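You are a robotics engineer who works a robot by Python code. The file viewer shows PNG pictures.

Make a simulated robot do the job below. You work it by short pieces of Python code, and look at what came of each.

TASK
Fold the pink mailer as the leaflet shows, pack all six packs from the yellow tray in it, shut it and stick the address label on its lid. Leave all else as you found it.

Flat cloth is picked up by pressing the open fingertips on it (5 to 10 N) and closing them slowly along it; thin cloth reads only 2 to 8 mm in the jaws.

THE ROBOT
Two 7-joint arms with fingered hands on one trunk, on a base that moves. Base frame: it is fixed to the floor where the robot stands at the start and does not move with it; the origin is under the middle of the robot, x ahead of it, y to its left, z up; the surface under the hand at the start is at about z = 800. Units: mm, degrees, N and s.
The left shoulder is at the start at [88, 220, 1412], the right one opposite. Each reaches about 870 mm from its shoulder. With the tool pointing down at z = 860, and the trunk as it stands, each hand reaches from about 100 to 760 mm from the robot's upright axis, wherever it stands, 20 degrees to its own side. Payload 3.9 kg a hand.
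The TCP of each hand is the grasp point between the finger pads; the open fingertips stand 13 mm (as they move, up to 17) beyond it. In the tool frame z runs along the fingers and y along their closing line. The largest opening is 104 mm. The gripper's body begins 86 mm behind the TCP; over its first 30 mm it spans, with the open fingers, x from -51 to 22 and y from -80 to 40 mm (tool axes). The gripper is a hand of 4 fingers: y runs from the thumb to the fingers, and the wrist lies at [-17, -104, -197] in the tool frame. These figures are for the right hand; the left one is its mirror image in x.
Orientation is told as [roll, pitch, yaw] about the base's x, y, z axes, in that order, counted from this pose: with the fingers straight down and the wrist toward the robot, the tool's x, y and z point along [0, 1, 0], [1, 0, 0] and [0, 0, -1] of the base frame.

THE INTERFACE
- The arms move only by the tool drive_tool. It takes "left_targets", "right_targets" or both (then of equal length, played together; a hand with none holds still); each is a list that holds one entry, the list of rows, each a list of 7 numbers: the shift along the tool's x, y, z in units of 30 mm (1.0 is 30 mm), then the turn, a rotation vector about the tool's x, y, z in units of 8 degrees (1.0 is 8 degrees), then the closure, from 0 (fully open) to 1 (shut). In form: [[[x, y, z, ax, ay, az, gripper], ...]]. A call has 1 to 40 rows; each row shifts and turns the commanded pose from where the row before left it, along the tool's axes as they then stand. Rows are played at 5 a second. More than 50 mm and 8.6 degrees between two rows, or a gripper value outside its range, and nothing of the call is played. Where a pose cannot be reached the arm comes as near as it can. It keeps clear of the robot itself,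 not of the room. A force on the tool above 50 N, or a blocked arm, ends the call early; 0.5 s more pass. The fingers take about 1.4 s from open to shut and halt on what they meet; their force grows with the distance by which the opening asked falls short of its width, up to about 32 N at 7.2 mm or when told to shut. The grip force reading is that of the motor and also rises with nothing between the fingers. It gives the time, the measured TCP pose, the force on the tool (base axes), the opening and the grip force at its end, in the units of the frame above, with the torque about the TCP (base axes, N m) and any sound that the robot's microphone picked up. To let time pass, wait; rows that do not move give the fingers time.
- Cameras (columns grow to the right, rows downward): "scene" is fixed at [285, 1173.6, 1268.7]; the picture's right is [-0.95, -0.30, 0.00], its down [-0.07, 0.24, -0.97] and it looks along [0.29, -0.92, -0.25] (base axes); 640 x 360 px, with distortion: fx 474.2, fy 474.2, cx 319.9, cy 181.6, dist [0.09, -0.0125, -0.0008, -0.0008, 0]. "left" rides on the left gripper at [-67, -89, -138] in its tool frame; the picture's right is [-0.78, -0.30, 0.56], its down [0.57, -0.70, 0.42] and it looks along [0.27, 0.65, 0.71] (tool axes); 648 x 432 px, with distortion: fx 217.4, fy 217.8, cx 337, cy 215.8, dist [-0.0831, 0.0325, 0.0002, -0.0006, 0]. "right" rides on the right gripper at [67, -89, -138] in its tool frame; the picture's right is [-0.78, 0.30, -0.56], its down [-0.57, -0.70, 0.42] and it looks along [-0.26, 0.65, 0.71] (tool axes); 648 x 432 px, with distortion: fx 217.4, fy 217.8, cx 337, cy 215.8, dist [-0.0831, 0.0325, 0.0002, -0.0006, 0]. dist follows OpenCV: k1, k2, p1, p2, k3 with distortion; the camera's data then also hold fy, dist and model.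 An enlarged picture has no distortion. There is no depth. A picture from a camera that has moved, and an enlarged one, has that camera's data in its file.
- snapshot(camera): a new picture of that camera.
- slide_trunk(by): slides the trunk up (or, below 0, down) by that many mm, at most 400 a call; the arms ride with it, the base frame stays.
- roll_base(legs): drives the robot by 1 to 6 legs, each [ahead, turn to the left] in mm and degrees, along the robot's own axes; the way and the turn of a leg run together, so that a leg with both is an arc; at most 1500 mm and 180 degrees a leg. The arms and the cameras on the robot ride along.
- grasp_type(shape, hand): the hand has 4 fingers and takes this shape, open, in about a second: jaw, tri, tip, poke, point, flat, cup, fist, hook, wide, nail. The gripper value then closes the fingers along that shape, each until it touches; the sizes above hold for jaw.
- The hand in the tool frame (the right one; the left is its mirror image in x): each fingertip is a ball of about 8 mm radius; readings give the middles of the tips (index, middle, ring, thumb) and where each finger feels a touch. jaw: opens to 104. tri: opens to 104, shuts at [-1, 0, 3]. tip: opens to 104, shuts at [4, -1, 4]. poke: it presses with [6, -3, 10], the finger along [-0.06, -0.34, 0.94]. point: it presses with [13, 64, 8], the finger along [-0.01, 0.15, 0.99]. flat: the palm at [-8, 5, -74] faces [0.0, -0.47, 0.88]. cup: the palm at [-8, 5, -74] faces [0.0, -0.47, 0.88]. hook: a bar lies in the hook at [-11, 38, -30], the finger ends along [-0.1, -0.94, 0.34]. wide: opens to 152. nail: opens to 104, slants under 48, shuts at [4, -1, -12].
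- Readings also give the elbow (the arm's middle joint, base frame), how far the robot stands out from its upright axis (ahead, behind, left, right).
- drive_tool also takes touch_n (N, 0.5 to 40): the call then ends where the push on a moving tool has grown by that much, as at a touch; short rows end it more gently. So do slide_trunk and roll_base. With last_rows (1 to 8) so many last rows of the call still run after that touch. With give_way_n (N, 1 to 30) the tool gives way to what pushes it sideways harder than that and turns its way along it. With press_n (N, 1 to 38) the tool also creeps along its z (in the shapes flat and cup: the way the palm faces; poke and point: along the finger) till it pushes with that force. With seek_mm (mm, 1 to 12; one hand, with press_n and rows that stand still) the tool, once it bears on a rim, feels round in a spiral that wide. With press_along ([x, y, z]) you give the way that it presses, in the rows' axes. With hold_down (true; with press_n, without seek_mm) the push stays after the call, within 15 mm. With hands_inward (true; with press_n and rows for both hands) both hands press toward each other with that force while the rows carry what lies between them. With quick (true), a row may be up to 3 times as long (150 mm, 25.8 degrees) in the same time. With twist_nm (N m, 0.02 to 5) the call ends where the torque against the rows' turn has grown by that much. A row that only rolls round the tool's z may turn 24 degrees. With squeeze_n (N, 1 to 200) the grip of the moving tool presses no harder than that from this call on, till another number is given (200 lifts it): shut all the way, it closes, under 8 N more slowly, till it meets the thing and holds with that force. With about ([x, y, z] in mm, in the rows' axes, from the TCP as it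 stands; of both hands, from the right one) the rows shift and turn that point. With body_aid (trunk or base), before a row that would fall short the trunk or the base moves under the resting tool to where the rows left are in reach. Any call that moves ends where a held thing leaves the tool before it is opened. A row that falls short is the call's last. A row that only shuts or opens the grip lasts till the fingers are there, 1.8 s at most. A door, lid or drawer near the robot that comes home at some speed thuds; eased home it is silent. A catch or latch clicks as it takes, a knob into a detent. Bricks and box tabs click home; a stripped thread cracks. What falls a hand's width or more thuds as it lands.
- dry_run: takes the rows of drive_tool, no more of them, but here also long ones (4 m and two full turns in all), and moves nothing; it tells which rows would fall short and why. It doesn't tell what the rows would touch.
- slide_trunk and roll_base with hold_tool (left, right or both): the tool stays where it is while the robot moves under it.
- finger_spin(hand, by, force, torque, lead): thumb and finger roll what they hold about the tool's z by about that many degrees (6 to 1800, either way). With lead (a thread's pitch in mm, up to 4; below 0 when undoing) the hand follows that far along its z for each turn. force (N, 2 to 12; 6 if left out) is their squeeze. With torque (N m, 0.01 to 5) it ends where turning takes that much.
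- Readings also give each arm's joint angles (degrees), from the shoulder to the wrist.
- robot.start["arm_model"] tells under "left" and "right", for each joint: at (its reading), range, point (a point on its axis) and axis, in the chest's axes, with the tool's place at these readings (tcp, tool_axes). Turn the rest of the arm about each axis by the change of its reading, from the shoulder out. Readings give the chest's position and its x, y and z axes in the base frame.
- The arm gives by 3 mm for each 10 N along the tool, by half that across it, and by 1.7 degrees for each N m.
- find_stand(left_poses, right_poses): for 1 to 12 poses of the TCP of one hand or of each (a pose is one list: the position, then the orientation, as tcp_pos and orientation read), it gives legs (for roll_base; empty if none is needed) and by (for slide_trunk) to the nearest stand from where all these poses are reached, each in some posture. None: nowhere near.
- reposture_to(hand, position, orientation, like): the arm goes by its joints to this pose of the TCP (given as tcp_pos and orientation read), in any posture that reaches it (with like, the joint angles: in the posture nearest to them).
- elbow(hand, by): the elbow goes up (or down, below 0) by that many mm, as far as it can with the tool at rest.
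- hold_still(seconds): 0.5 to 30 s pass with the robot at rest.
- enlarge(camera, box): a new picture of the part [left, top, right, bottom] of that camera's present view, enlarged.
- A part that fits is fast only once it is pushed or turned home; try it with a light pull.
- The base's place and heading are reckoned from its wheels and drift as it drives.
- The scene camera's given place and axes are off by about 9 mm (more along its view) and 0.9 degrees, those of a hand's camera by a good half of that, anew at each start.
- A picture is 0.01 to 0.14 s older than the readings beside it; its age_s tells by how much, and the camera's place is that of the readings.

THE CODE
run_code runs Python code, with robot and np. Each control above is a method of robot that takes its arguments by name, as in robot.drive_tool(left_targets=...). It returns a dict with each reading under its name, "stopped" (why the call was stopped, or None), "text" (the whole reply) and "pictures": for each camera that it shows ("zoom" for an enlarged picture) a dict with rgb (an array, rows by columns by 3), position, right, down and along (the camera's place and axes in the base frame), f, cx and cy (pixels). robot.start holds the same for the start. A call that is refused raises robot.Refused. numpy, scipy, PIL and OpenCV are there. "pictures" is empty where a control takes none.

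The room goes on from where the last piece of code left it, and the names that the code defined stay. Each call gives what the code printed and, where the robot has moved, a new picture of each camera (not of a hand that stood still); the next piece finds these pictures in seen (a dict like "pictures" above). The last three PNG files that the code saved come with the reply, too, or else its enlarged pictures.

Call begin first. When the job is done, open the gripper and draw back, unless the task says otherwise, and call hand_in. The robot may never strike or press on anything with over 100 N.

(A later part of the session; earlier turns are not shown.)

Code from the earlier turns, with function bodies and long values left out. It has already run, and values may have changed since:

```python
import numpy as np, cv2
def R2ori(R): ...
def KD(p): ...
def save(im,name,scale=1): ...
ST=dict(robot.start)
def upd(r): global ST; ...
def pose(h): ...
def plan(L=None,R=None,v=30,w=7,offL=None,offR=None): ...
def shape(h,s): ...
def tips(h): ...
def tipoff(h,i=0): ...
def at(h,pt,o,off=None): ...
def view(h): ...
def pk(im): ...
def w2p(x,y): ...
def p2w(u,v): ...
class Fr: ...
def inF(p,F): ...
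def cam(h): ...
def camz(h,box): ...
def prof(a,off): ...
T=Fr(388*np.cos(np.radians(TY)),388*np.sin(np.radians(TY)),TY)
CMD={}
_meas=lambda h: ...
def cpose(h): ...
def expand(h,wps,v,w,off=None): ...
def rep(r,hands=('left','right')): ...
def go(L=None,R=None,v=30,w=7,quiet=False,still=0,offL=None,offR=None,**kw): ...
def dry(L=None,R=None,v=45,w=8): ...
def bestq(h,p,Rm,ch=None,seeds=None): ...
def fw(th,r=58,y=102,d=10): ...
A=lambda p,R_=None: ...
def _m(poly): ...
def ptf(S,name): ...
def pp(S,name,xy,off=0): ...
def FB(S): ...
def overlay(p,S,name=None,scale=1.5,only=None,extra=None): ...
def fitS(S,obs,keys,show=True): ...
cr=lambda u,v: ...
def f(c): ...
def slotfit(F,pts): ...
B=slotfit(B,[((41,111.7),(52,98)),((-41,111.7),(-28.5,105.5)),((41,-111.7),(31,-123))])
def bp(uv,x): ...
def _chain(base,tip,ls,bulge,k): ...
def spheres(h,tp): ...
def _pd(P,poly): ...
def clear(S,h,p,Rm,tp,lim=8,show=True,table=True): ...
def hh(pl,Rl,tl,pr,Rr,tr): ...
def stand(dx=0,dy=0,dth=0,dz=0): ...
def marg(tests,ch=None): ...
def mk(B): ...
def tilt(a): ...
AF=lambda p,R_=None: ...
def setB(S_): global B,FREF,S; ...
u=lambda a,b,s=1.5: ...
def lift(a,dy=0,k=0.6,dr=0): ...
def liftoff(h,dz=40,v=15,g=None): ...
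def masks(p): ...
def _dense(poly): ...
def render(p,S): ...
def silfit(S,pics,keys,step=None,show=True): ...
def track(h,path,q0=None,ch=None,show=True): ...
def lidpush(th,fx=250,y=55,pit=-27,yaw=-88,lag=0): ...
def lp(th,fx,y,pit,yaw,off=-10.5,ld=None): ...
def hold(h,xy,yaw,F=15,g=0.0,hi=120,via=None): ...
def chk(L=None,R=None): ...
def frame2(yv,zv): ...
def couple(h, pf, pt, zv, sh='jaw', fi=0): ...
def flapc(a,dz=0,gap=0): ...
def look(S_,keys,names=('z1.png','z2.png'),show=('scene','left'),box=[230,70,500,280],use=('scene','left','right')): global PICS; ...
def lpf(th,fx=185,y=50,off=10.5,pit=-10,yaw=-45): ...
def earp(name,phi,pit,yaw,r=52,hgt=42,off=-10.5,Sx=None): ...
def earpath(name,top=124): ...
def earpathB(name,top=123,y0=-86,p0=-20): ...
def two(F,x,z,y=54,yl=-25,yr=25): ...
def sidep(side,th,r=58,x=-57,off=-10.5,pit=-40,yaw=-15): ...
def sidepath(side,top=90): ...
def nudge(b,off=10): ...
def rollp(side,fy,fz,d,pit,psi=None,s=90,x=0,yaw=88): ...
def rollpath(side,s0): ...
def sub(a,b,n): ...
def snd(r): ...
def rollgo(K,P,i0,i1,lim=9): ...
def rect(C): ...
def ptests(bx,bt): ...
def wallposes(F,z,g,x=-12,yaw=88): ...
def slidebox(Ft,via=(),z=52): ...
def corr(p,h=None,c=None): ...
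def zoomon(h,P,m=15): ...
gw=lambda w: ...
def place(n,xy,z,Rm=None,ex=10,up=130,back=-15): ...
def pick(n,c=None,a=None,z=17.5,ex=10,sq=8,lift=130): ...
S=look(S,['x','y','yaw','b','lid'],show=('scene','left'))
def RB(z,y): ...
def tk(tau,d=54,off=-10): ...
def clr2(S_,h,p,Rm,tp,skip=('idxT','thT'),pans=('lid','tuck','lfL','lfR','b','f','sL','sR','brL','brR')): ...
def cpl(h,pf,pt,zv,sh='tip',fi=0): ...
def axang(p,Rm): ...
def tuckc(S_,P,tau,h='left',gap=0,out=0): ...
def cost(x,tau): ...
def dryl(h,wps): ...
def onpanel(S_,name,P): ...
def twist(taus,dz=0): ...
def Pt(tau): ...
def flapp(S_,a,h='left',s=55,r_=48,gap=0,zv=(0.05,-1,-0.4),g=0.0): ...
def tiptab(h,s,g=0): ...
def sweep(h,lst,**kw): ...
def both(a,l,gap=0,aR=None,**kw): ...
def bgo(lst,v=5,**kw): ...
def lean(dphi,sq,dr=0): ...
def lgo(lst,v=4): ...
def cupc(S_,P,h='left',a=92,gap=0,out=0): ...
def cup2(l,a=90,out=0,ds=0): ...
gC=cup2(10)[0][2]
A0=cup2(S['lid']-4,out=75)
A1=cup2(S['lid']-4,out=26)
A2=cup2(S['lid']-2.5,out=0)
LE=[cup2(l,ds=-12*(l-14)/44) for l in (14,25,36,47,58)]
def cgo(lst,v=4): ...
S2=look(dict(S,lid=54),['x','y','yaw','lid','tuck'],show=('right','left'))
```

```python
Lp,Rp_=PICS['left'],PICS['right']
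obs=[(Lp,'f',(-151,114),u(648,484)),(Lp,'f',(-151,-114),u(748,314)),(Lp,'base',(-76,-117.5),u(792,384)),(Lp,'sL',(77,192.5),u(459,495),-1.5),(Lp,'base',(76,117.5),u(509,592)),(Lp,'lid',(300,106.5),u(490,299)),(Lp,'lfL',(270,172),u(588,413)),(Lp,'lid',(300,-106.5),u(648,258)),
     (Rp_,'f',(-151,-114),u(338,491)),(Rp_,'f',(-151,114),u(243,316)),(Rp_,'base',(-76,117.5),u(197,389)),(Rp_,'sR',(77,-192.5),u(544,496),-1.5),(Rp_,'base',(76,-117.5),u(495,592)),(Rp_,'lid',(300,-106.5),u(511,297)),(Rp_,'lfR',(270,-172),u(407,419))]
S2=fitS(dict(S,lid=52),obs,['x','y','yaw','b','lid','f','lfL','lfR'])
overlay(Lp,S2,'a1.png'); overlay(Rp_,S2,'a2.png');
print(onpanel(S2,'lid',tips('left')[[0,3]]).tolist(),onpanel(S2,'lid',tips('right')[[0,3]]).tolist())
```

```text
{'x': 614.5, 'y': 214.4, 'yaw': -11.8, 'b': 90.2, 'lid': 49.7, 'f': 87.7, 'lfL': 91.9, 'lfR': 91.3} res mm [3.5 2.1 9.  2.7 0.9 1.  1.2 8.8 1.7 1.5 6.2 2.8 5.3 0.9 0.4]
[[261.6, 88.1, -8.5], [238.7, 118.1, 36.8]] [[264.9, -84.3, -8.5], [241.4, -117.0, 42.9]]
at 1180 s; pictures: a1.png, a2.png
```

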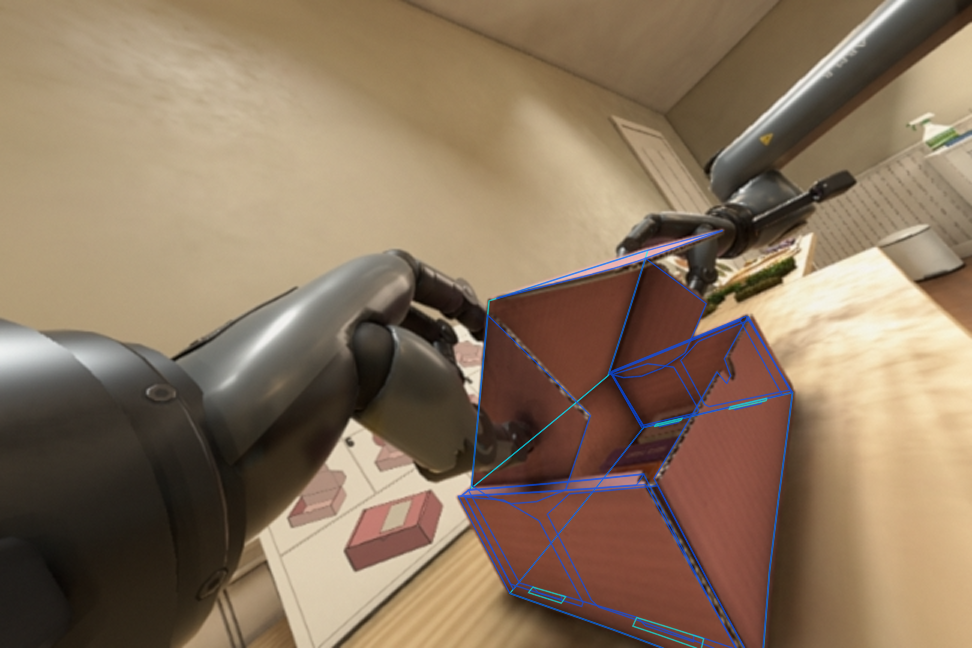

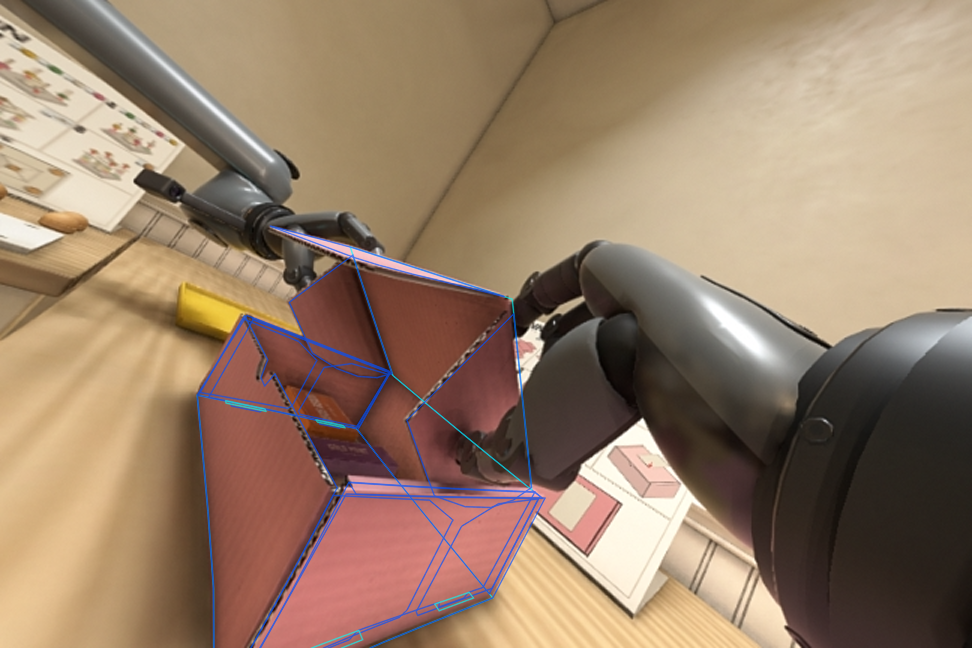

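```python
setB(dict(S2,lfL=90,lfR=90))
def cup3(l,sf=114,gap=0):
    P=dict(sf=sf,yf=84,st=sf-8,r=43,zs=0.8,zn=0.2)
    return [cupc(dict(S,lid=l),P,h,a=50,gap=gap)[:3] for h in ('left','right')]
print(cup3(52)[0][2])
for l in (52,60,68):
    w=cup3(l); print(clear(dict(S,lid=l),'left',w[0][0],w[0][1],tiptab('left','tip',w[0][2]),lim=60,show=False).get('TABLE'),clr2(dict(S,lid=l),'left',w[0][0],w[0][1],tiptab('left','tip',w[0][2]),skip=('idxT',)),np.round(B.l(w[0][0]+w[0][1]@[17,-104,-197])),np.round(B.l(w[0][0]+w[0][1]@[-67,-89,-138])))
W=[cup3(l) for l in (52,60,68)]
chk(L=[w[0] for w in W],R=[w[1] for w in W])
for w in W:
    r=go(L=[w[0]],R=[w[1]],v=4,w=3,still=1,quiet=True)
    print('L',np.round(np.array(r['left_ft_force'])@B.R,1),np.round(B.l(tips('left')[[0,3]])).tolist(),'R',np.round(np.array(r['right_ft_force'])@B.R,1),np.round(B.l(tips('right')[[0,3]])).tolist(),r['stopped'])
    if r['stopped']: break
for k in range(2):
    r=upd(robot.hold_still(seconds=4)); print(np.round(np.array(r['left_ft_force'])@B.R,2),np.round(np.array(r['right_ft_force'])@B.R,2))
S2=look(dict(S,lid=66),[],show=('right','left'))
```

```text
0.46
None (np.float64(7.010234106049511), 'lid', 'idx2') [-98. 288. 255.] [-148.  212.  204.]
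None (np.float64(7.010234106049499), 'lid', 'idx2') [-122.  288.  229.] [-164.  212.  172.]
None (np.float64(7.010234106049676), 'lid', 'idx2') [-141.  288.  200.] [-175.  212.  138.]
L [ 0.6 -0.2  0.4] [[-7.0, 83.0, 154.0], [-25.0, 145.0, 118.0]] R [1.5 0.1 1.6] [[-8.0, -83.0, 154.0], [-24.0, -144.0, 120.0]] None
L [-0.1 -0.6  2.1] [[-18.0, 84.0, 142.0], [-31.0, 146.0, 104.0]] R [0.2 0.2 0.7] [[-18.0, -84.0, 142.0], [-30.0, -145.0, 107.0]] None
L [ 1.3 -0.8  1.7] [[-24.0, 83.0, 127.0], [-31.0, 146.0, 87.0]] R [0.6 0.1 0.8] [[-25.0, -83.0, 127.0], [-32.0, -145.0, 91.0]] None
[-0.38  0.33  0.2 ] [ 0.52  0.93 -0.2 ]
[ 0.51 -0.51  0.5 ] [0.09 0.53 1.1 ]
at 1193 s; pictures: scene, right, left, z1.png, z2.png
```

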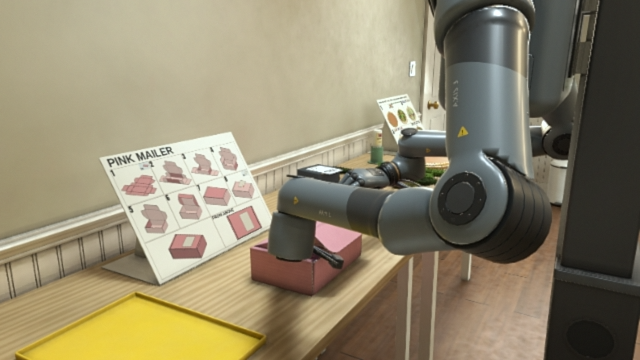

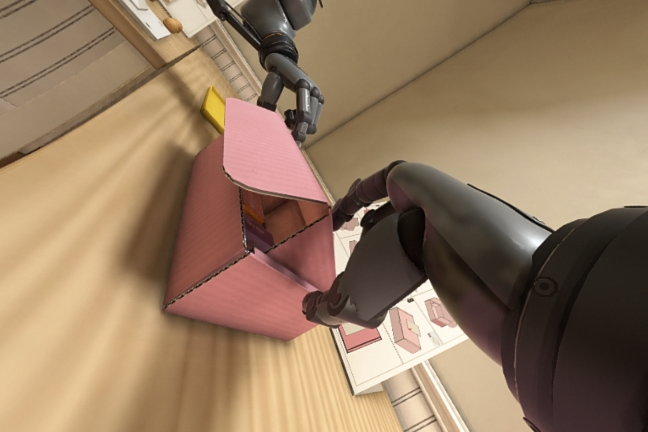

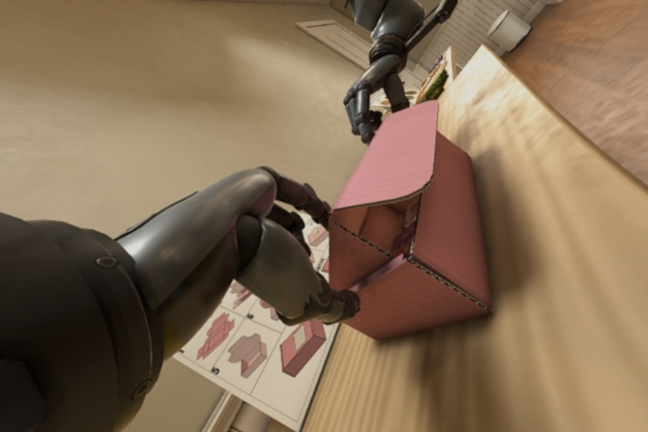

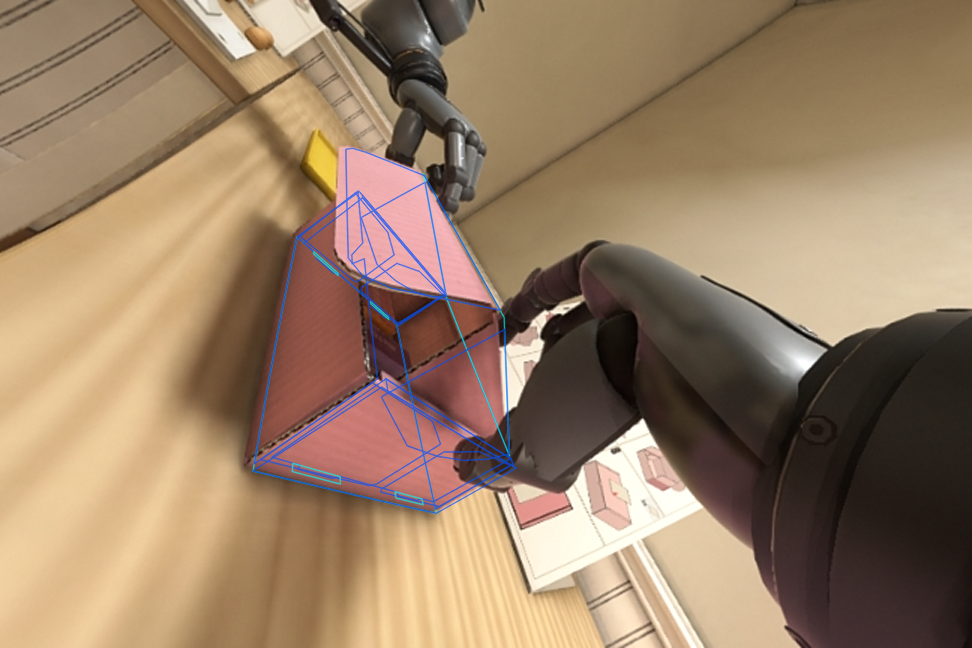

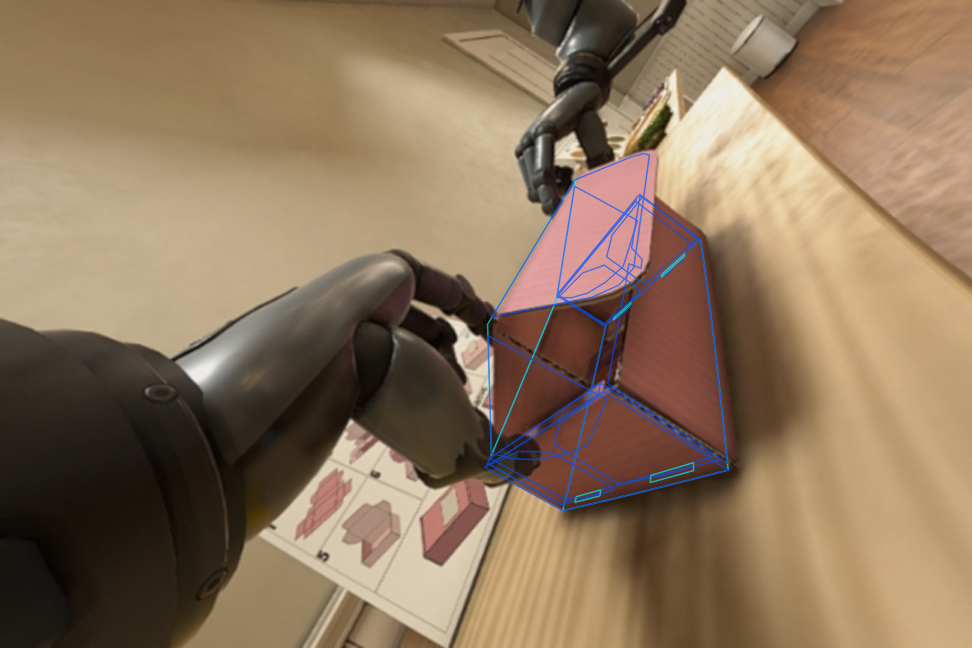

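```python
CMD.clear()
pl_,pr_=pose('left')[0],pose('right')[0]
r=go(L=[(pl_+B.R@[8,10,20],None),(pl_+B.R@[15,70,50],None)],R=[(pr_+B.R@[8,-10,20],None),(pr_+B.R@[15,-70,50],None)],v=10,still=1,quiet=True)
ims=[]
for k in range(4):
    p=zoomon('right',B.w([[-130,-120,0],[90,-120,0],[90,110,200],[-130,110,200]]),m=5); ims.append(cv2.resize(p['rgb'],None,fx=0.75,fy=0.75)); print(ST['time'])
    if k<3: upd(robot.hold_still(seconds=5))
save(np.vstack([np.hstack(ims[:2]),np.hstack(ims[2:])]),'a1.png')
S2=look(dict(S,x=S['x']-3,lid=55),[],show=('right','left'))
```

```text
1195.3
1200.3
1205.3
1210.3
at 1210 s; pictures: scene, right, left, a1.png, z1.png, z2.png
```

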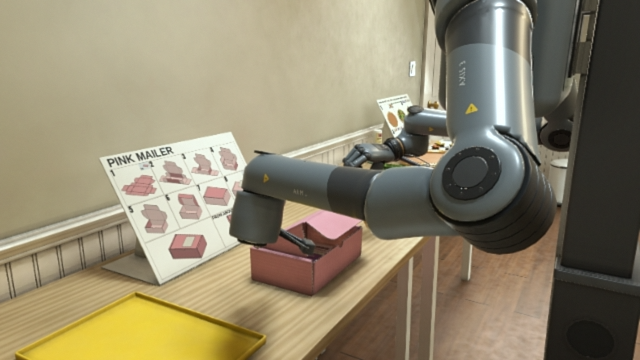

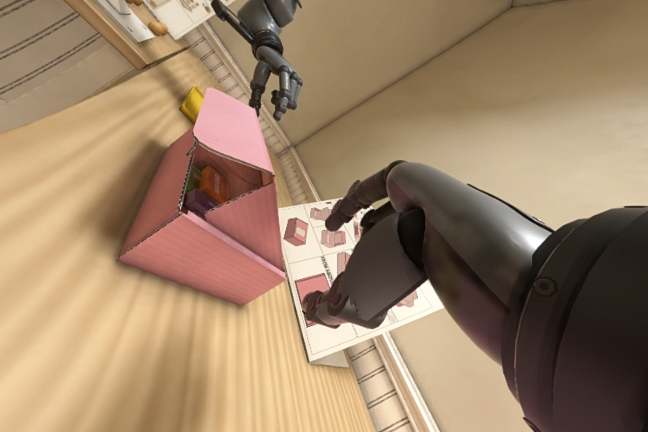

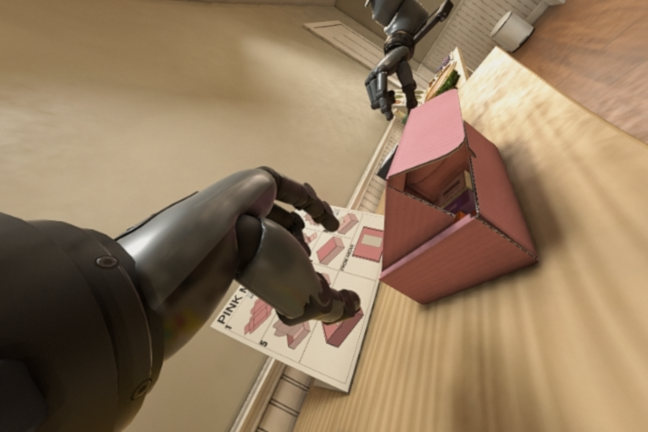

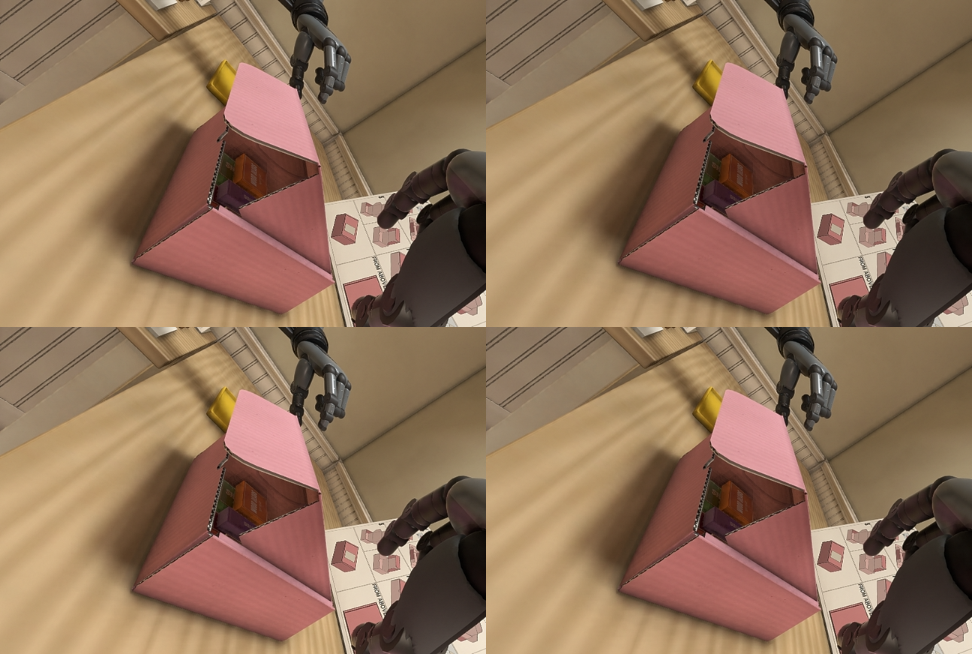

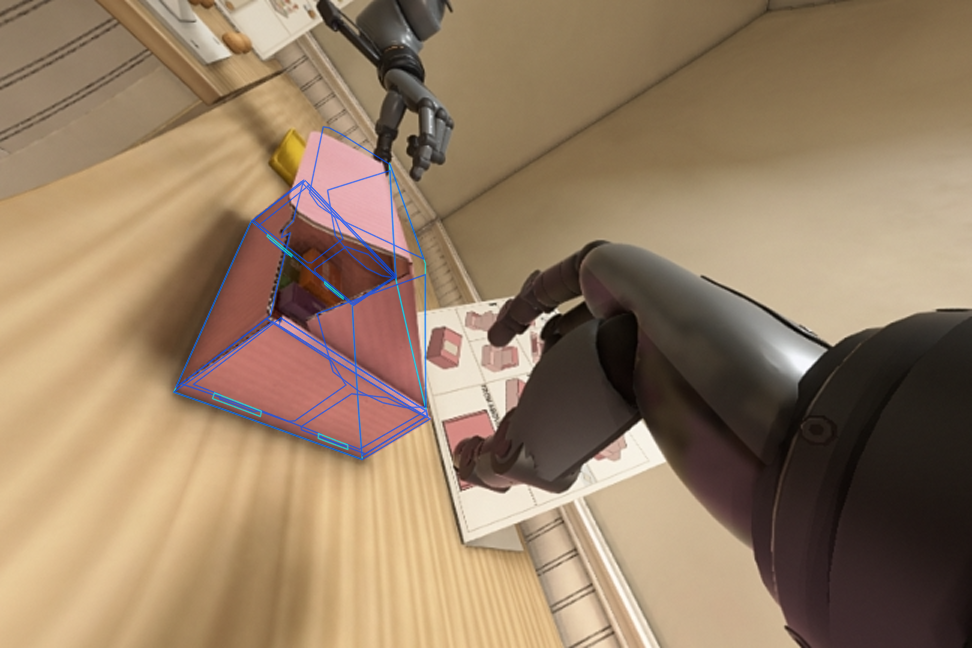

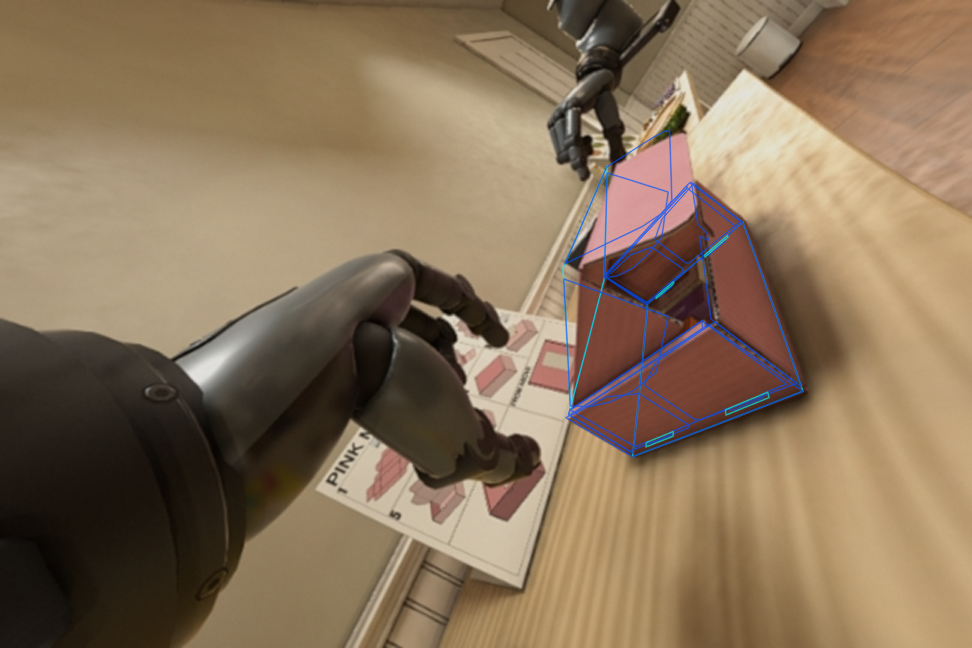

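```python
Lp,Rp_=PICS['left'],PICS['right']
obs=[(Rp_,'f',(-151,-114),u(272,319)),(Rp_,'base',(-76,-117.5),u(178,391)),(Rp_,'base',(76,-117.5),u(364,458)),(Rp_,'sR',(77,-192.5),u(428,412),-1.5),(Rp_,'lid',(300,-106.5),u(410,258)),(Rp_,'lfR',(270,-172),u(310,319)),(Rp_,'base',(-76,117.5),u(252,222)),
     (Lp,'f',(-151,114),u(716,322)),(Lp,'base',(-76,117.5),u(805,390)),(Lp,'base',(76,117.5),u(633,457)),(Lp,'sL',(77,192.5),u(570,414),-1.5),(Lp,'lid',(300,106.5),u(581,267)),(Lp,'lfL',(270,172),u(684,323)),(Lp,'base',(-76,-117.5),u(743,223))]
S2=fitS(dict(S,lid=60),obs,['x','y','yaw','b','lid','f']); S2=silfit(S2,[Lp,Rp_],['tuck'])
overlay(Rp_,S2,'a1.png'); setB(S2); print(np.round(T.l(B.o)))
Rb=B.Rw([0,0,84]); BS=(B.w([95.5,0,64]),Rb,0.0)
print(marg([('right',BS[0],Rb)])); clear(S,'right',BS[0],Rb,tiptab('right','jaw',0),lim=12)
def tk2(l,tau,d=45,s=122,y=8,gap=0):
    Sf=dict(S,lid=l,tuck=105); a=B.w(pp(Sf,'lid',(150+s,y-9),-10)); b=B.w(pp(Sf,'tuck',(300+d,y),-10))
    p,Rm,g=cpl('left',a,b,B.R@[0.6,0,-0.8])
    S_=dict(S,lid=l,tuck=tau); b2=B.w(pp(S_,'tuck',(300+d,y),-10-gap))
    return p+b2-b,Rm,g,S_
for l,tau in ((60,59),(60,80),(60,105),(66,104),(72,101)):
    p,Rm,g,S_=tk2(l,tau); print(l,tau,g,np.round(B.l(p)),np.round(R2ori(B.R.T@Rm)),clear(S_,'left',p,Rm,tiptab('left','tip',g),lim=10,show=False),marg([('left',p,Rm)]),hh(p,Rm,tiptab('left','tip',g),BS[0],Rb,tiptab('right','jaw',0))[0],np.round(pp(S_,'tuck',(368,0),-1.5),1))
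print(np.round(pp(S,'f',(-151,50),1.5),1))
```

```text
{'x': 612.0, 'y': 215.7, 'yaw': -11.2, 'b': 91.5, 'lid': 57.3, 'f': 87.8} res mm [2.  1.4 1.7 6.3 3.4 3.8 4.1 3.8 0.9 1.1 7.5 1.1 1.9 2.3]
{'tuck': 60.0}
[164. 341.   0.]
[57]
    {'b': (3, 'th2'), 'lid': (3, 'th2')}
60 59 0.52 [-79.   9. 154.] [ -0. -37.   0.] {'tuck': (-1, 'thT')} [38] 80 [-117.     0.   113.9]
60 80 0.52 [-71.   9. 139.] [ -0. -37.   0.] {'lid': (3, 'idxT'), 'tuck': (1, 'thT')} [41] 78 [-101.2    0.    94.9]
60 105 0.52 [-56.   9. 126.] [ -0. -37.   0.] {'lid': (0, 'idxT'), 'tuck': (1, 'mid1')} [44] 72 [-75.    0.   81.4]
66 104 0.52 [-61.   9. 113.] [ -1. -43.   0.] {'f': (1, 'thT'), 'lid': (0, 'idxT'), 'tuck': (2, 'mid1')} [45] 82 [-76.    0.   65.9]
72 101 0.52 [-66.   9.  99.] [ -2. -49.   1.] {'f': (-2, 'thT'), 'lid': (0, 'idxT'), 'tuck': (2, 'thT')} [46] 94 [-77.7   0.   50.6]
[-77.4  50.   76.5]
at 1210 s; pictures: a1.png
```

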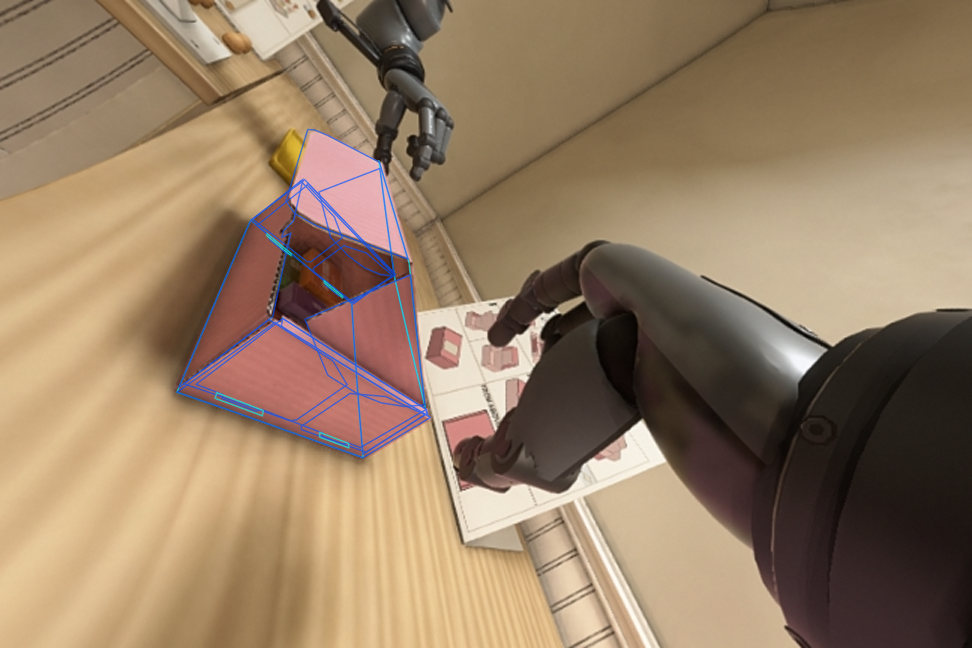

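```python
def tk2(l,tau,d=44,s=122,y=0,gap=0):
    Sf=dict(S,lid=l,tuck=106); a=B.w(pp(Sf,'lid',(150+s,y+11),-10)); b=B.w(pp(Sf,'tuck',(300+d,y),-10))
    Rt,_=ptf(Sf,'lid'); p,Rm,g=cpl('left',a,b,B.R@[0.6,0,-0.8],sh='jaw',fi=1)
    S_=dict(S,lid=l,tuck=tau); b2=B.w(pp(S_,'tuck',(300+d,y),-10-gap))
    return p+b2-b,Rm,g,S_
for l,tau in ((58,60),(58,80),(58,106),(66,106),(70,103)):
    p,Rm,g,S_=tk2(l,tau); print(l,tau,g,np.round(B.l(p)),np.round(R2ori(B.R.T@Rm)),clear(S_,'left',p,Rm,tiptab('left','jaw',g),lim=10,show=False),np.round(pp(S_,'tuck',(368,0),-1.5),1))
CMD.clear()
pl_,pr_=pose('left')[0],pose('right')[0]
r=go(L=[(pl_+B.R@[0,20,40],None)],R=[(pr_+B.R@[0,-20,40],None)],v=20,still=1,quiet=True)
shape('left','jaw'); shape('right','jaw'); CMD.clear()
R_=[(B.w([110,-110,215]),B.Rw([0,0,70]),0.0),(B.w([108,0,170]),Rb,0.0),(B.w([100,0,100]),Rb,0.0)]
x=tk2(57,60,gap=12); gK=x[2]
L=[(B.w([-90,120,230]),B.Rw([0,-25,-25]),gK),(x[0]+B.R@[-10,0,35],x[1],gK)]
for s in plan(R=R_+[BS])['right'][::2]: print(clear(S,'right',s[0],s[1],tiptab('right','jaw',0),lim=15,show=False),end=' ')
for s in plan(L=L+[x[:3]])['left'][::2]: print(clear(S,'left',s[0],s[1],tiptab('left','jaw',gK),lim=15,show=False),end=' ')
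chk(R=R_+[BS],L=L+[x[:3]]+[tk2(l,t)[:3] for l,t in ((58,80),(58,106),(66,106),(70,103))])
r=go(R=R_,v=25,w=8,still=1,quiet=True); CMD.clear()
r=go(R=[BS],v=8,still=2)
r=go(L=L,v=25,w=8,still=1,quiet=True); CMD.pop('left',None)
r=go(L=[x[:3]],v=10,still=2)
S2=look(S,[],show=('scene','left'),box=[220,150,440,320])
```

```text
58 60 0.5750000000000001 [-75.  -0. 159.] [ -0. -36.   0.] {'tuck': (-1, 'thT')} [-115.     0.   119.5]
58 80 0.5750000000000001 [-68.  -0. 145.] [ -0. -36.   0.] {'lid': (3, 'idxT'), 'tuck': (0, 'thT')} [-100.4    0.   101. ]
58 106 0.5750000000000001 [-53.  -0. 131.] [ -0. -36.   0.] {'lid': (0, 'idxT'), 'tuck': (0, 'thT')} [-73.6   0.   86.2]
66 106 0.5750000000000001 [-59.  -0. 113.] [  1. -44.  -0.] {'f': (7, 'thT'), 'lid': (0, 'idxT'), 'tuck': (0, 'thT')} [-73.7   0.   65.6]
70 103 0.5750000000000001 [-63.  -0. 104.] [  2. -48.  -0.] {'f': (2, 'thT'), 'lid': (-1, 'idxT'), 'tuck': (0, 'thT')} [-76.2   0.   55.6]
{} {} {} {} {} {} {} {'b': (8, 'thT'), 'lid': (8, 'thT')} {} {} {} {} {} {} {} Traceback (most recent call last):
  File "code167", line 17, in <module>
    chk(R=R_+[BS],L=L+[x[:3]]+[tk2(l,t)[:3] for l,t in ((58,80),(58,106),(66,106),(70,103))])
    ~~~^^^^^^^^^^^^^^^^^^^^^^^^^^^^^^^^^^^^^^^^^^^^^^^^^^^^^^^^^^^^^^^^^^^^^^^^^^^^^^^^^^^^^^
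  File "code51", line 8, in chk
    if not t.startswith('every'): raise Exception(t.split('\n')[0])
                                  ^^^^^^^^^^^^^^^^^^^^^^^^^^^^^^^^^
Exception: left hand would fall short: row 2 (row 2: the arm would meet the robot's body; short by 54.0 mm and 12.0 degrees; another posture of the arm reaches the last pose; with body_aid the robot looks for a place from which the rows are in reach)
at 1214 s; pictures: scene, right, left
```

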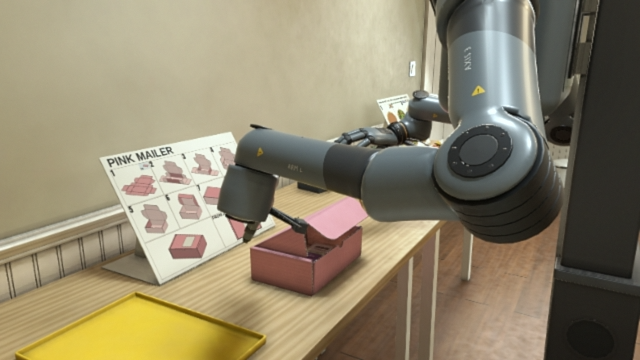

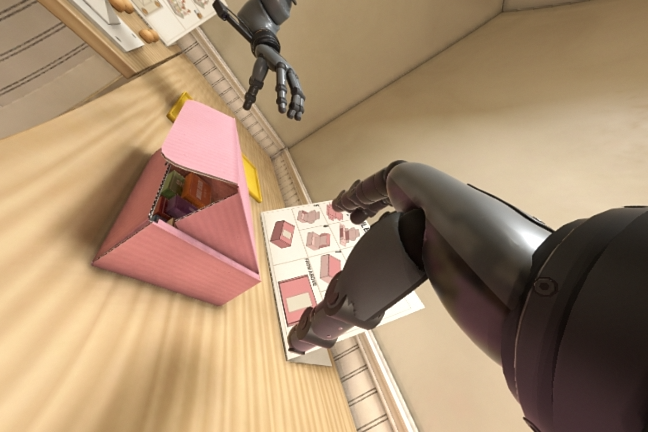

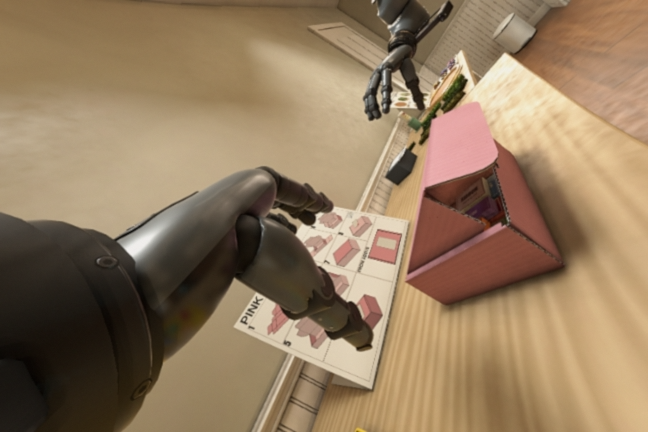

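```python
def tk2(l,tau,d=44,s=122,y=0,gap=0,zy=-0.5,dy=5,sh='jaw',fi=2):
    Sf=dict(S,lid=l,tuck=106); a=B.w(pp(Sf,'lid',(150+s,y+dy),-10)); b=B.w(pp(Sf,'tuck',(300+d,y),-10))
    p,Rm,g=cpl('left',a,b,B.R@[0.6,zy,-0.8],sh=sh,fi=fi)
    S_=dict(S,lid=l,tuck=tau); b2=B.w(pp(S_,'tuck',(300+d,y),-10-gap))
    return p+b2-b,Rm,g,S_
for kw in (dict(zy=-0.5,dy=10),dict(zy=-0.9,dy=10),dict(zy=-0.9,dy=-5),dict(zy=-1.5,dy=5)):
    x=tk2(57,60,gap=12,**kw); gK=x[2]
    L=[(B.w([-60,150,230]),x[1],gK),(x[0]+B.R@[-10,20,35],x[1],gK),x[:3]]+[tk2(l,t,**kw)[:3] for l,t in ((58,80),(58,106),(66,106),(70,103))]
    print(kw,gK,np.round(R2ori(B.R.T@x[1])),np.round(B.l(x[0]+x[1]@[17,-104,-197])))
    for l,tau in ((58,60),(58,106),(66,106)):
        p,Rm,g,S_=tk2(l,tau,**kw); print('   ',clear(S_,'left',p,Rm,tiptab('left','jaw',g),lim=10,show=False),clr2(S_,'left',p,Rm,tiptab('left','jaw',g),skip=('thT','ringT')))
    try: chk(L=L); print('  OK')
    except Exception as e: print('  ',str(e)[:150])
```

```text
{'zy': -0.5, 'dy': 10} 0.655 [ -9. -43. -27.] [-249.  129.  242.]
    {'tuck': (0, 'thT')} (np.float64(5.291790566052267), 'tuck', 'th2')
    {'lid': (-9, 'idxT'), 'tuck': (-1, 'idx2')} (np.float64(-8.961010463105461), 'lid', 'idxT')
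    {'f': (6, 'th2'), 'lid': (-9, 'idxT'), 'tuck': (-1, 'idx2')} (np.float64(-9.155259045391562), 'lid', 'idxT')
  OK
{'zy': -0.9, 'dy': 10} 0.655 [-24. -51. -24.] [-230.  165.  204.]
    {'tuck': (0, 'thT')} (np.float64(2.588049684869178), 'tuck', 'th2')
    {'lid': (-6, 'idxT'), 'tuck': (-6, 'idxT')} (np.float64(-6.269771435584131), 'lid', 'idxT')
    {'f': (4, 'th2'), 'lid': (-6, 'idxT'), 'tuck': (-6, 'idxT')} (np.float64(-6.3608126518885495), 'lid', 'idxT')
  OK
{'zy': -0.9, 'dy': -5} 0.66 [-14. -46. -44.] [-195.  179.  227.]
    {'tuck': (-1, 'thT')} (np.float64(2.7784915276019007), 'tuck', 'th2')
    {'lid': (-7, 'midT'), 'tuck': (-9, 'idxT')} (np.float64(-8.51826748340132), 'tuck', 'idxT')
    {'f': (4, 'th2'), 'lid': (-7, 'idxT'), 'tuck': (-8, 'idxT')} (np.float64(-8.352289053514685), 'tuck', 'idxT')
  OK
{'zy': -1.5, 'dy': 5} 0.66 [-37. -56. -26.] [-194.  193.  171.]
    {'tuck': (-1, 'thT')} (np.float64(-0.30380630059821634), 'tuck', 'th2')
    {'lid': (-4, 'idxT'), 'tuck': (-4, 'idxT')} (np.float64(-4.104234059684086), 'lid', 'idxT')
    {'f': (1, 'th2'), 'lid': (-4, 'idxT'), 'tuck': (-4, 'idxT')} (np.float64(-4.136269658298239), 'lid', 'idxT')
  OK
at 1216 s; pictures: scene
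```

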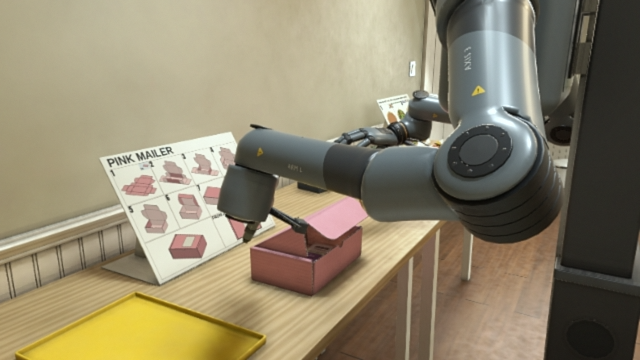

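```python
best=None
for dy in (-30,-20,-10,0,10):
    kw=dict(zy=-0.5,dy=dy,fi=1,s=118)
    p,Rm,g,S_=tk2(58,106,**kw); tp=p+tiptab('left','jaw',g)@Rm.T
    print(dy,g,np.round(R2ori(B.R.T@Rm)),onpanel(S_,'lid',tp[:3]).tolist(),clr2(S_,'left',p,Rm,tiptab('left','jaw',g),skip=('thT','ringT','midT','idxT')))
```

```text
-30 0.5 [ -2. -30. -40.] [[280.5, -45.1, -3.7], [268.0, -30.0, -10.0], [258.5, -12.3, -18.7]] (np.float64(1.6733441876483273), 'lid', 'idx2')
-20 0.54 [ -8. -33. -31.] [[279.8, -36.0, -5.9], [268.0, -20.0, -10.0], [259.2, -1.2, -16.2]] (np.float64(3.874998097707122), 'lid', 'idx2')
-10 0.56 [-14. -35. -21.] [[279.0, -26.9, -8.3], [268.0, -10.0, -10.0], [260.1, 9.8, -13.5]] (np.float64(6.209369343193716), 'lid', 'idx2')
0 0.5700000000000001 [-21. -37. -10.] [[277.9, -17.5, -10.8], [268.0, 0.0, -10.0], [261.3, 20.4, -10.5]] (np.float64(7.796254490508229), 'tuck', 'th2')
10 0.56 [-27. -37.   1.] [[276.7, -7.9, -13.4], [268.0, 10.0, -10.0], [262.7, 30.8, -7.5]] (np.float64(5.051441179644712), 'lid', 'ring2')
at 1216 s; pictures: none, as the robot has not moved
```

```python
KT=dict(zy=-0.5,dy=-1,fi=1,s=118)
x=tk2(57,60,gap=12,**KT); gK=x[2]
L=[(B.w([-60,150,230]),x[1],gK),(x[0]+B.R@[-10,20,35],x[1],gK)]
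for s in plan(L=L+[x[:3]])['left'][::2]: print(clear(S,'left',s[0],s[1],tiptab('left','jaw',gK),lim=15,show=False),end=' ')
print(hh(x[0],x[1],tiptab('left','jaw',gK),BS[0],Rb,tiptab('right','jaw',0)))
chk(R=R_+[BS],L=L+[x[:3]]+[tk2(l,t,**KT)[:3] for l,t in ((58,80),(58,106),(66,106),(70,103))])
CMD.clear()
r=go(R=R_,v=25,w=8,still=1,quiet=True); CMD.clear()
r=go(R=[BS],v=8,still=2)
r=go(L=L,v=25,w=8,still=1,quiet=True); CMD.pop('left',None)
r=go(L=[x[:3]],v=10,still=2)
S2=look(S,[],show=('right','left'),box=[220,150,440,320])
```

```text
{} {} {} {} {} {} {} {'tuck': (12, 'thT')} (71, 'idx2', 'cam')
t=1224.0
 R p [95.6, 1.6, 63.5] o [-0.0, 0.2, 83.7] F [0.3, -0.4, -1.3] w 95.6 ff 0.1 idx [90, 59, 60] th [89, -59, 63] q [31, 20, -44, 77, 64, -61, -50]
t=1228.7
 L p [-78.1, -3.9, 171.2] o [-20.5, -36.0, -11.7] F [-0.4, -0.1, -0.3] w 44.4 ff 0.0 idx [-57, -18, 188] th [-101, 0, 151] q [-18, 38, -44, 132, 140, 28, -107]
at 1229 s; pictures: scene, right, left, z1.png, z2.png
```

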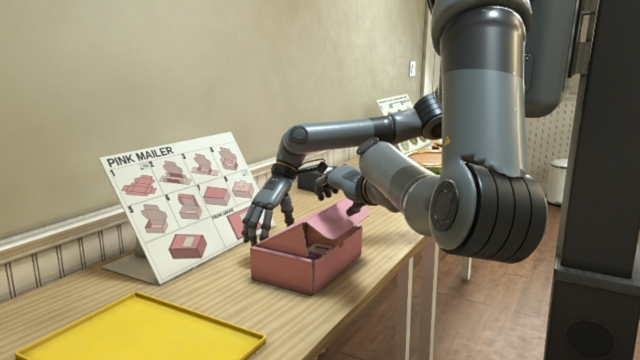

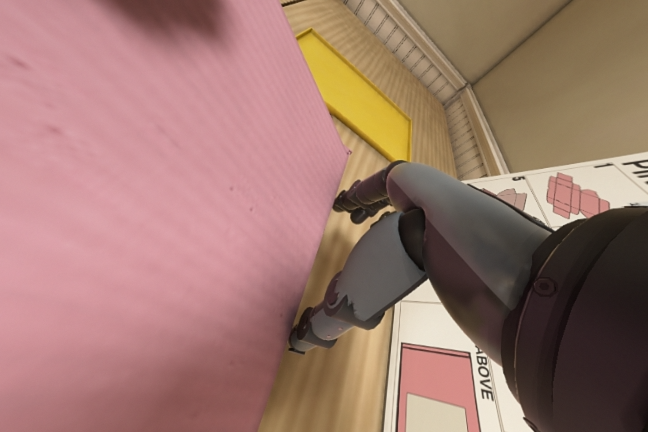

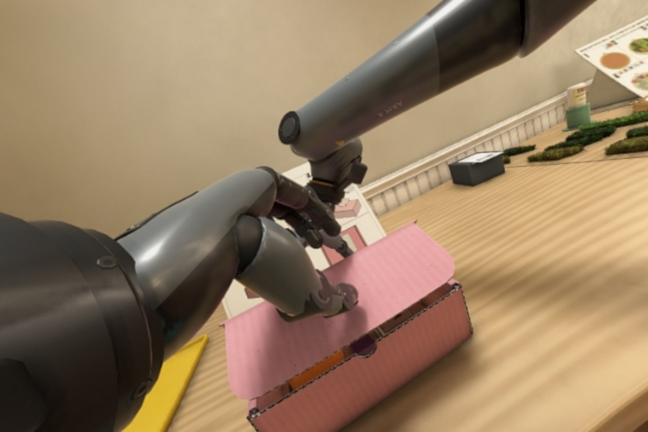

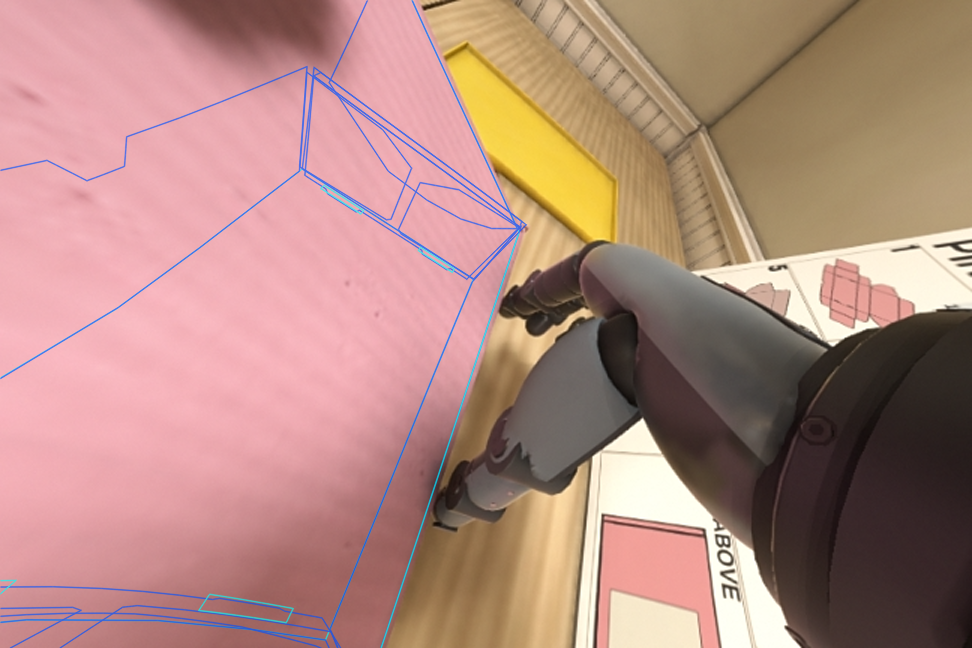

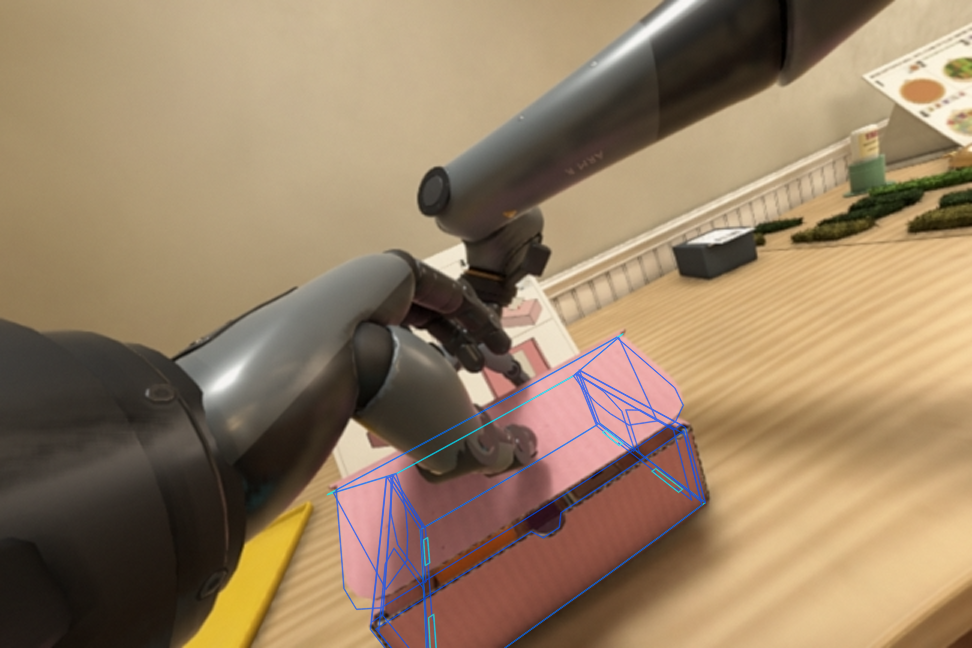

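```python
CMD.pop('left',None)
def tgo(lst,v=4):
    for l,t in lst:
        p,Rm,g,_=tk2(l,t,**KT)
        r=go(L=[(p,Rm,gK)],R=[(None,None)],v=v,w=3,still=2,quiet=True)
        print(l,t,'L',np.round(np.array(r['left_ft_force'])@B.R,1),np.round(B.l(tips('left')[[1,3]])).tolist(),'R',np.round(np.array(r['right_ft_force'])@B.R,1),r['stopped'],[s for s in snd(r) if s.strip()])
        if r['stopped']: break
tgo([(57,62),(57,78),(57,92),(57,107)])
S2=look(dict(S,tuck=106,lid=58),[],show=('scene','left'),box=[220,180,400,310])
```

```text
57 62 L [-0.6  0.3  0.7] [[-45.0, 0.0, 171.0], [-98.0, -1.0, 139.0]] R [ 0.8 -0.4 -0.1] None []
57 78 L [-1.2  0.1  1.6] [[-39.0, 0.0, 160.0], [-92.0, 1.0, 128.0]] R [-0.4 -0.6  0.7] None []
57 92 L [-1.9 -1.2  1.5] [[-33.0, -1.0, 153.0], [-87.0, -2.0, 121.0]] R [ 2.2 -0.1  0.8] None []
57 107 L [-2.8 -0.9  1. ] [[-24.0, -1.0, 145.0], [-77.0, -1.0, 113.0]] R [ 2.9 -1.2 -1.4] None []
at 1237 s; pictures: scene, right, left, z1.png, z2.png
```

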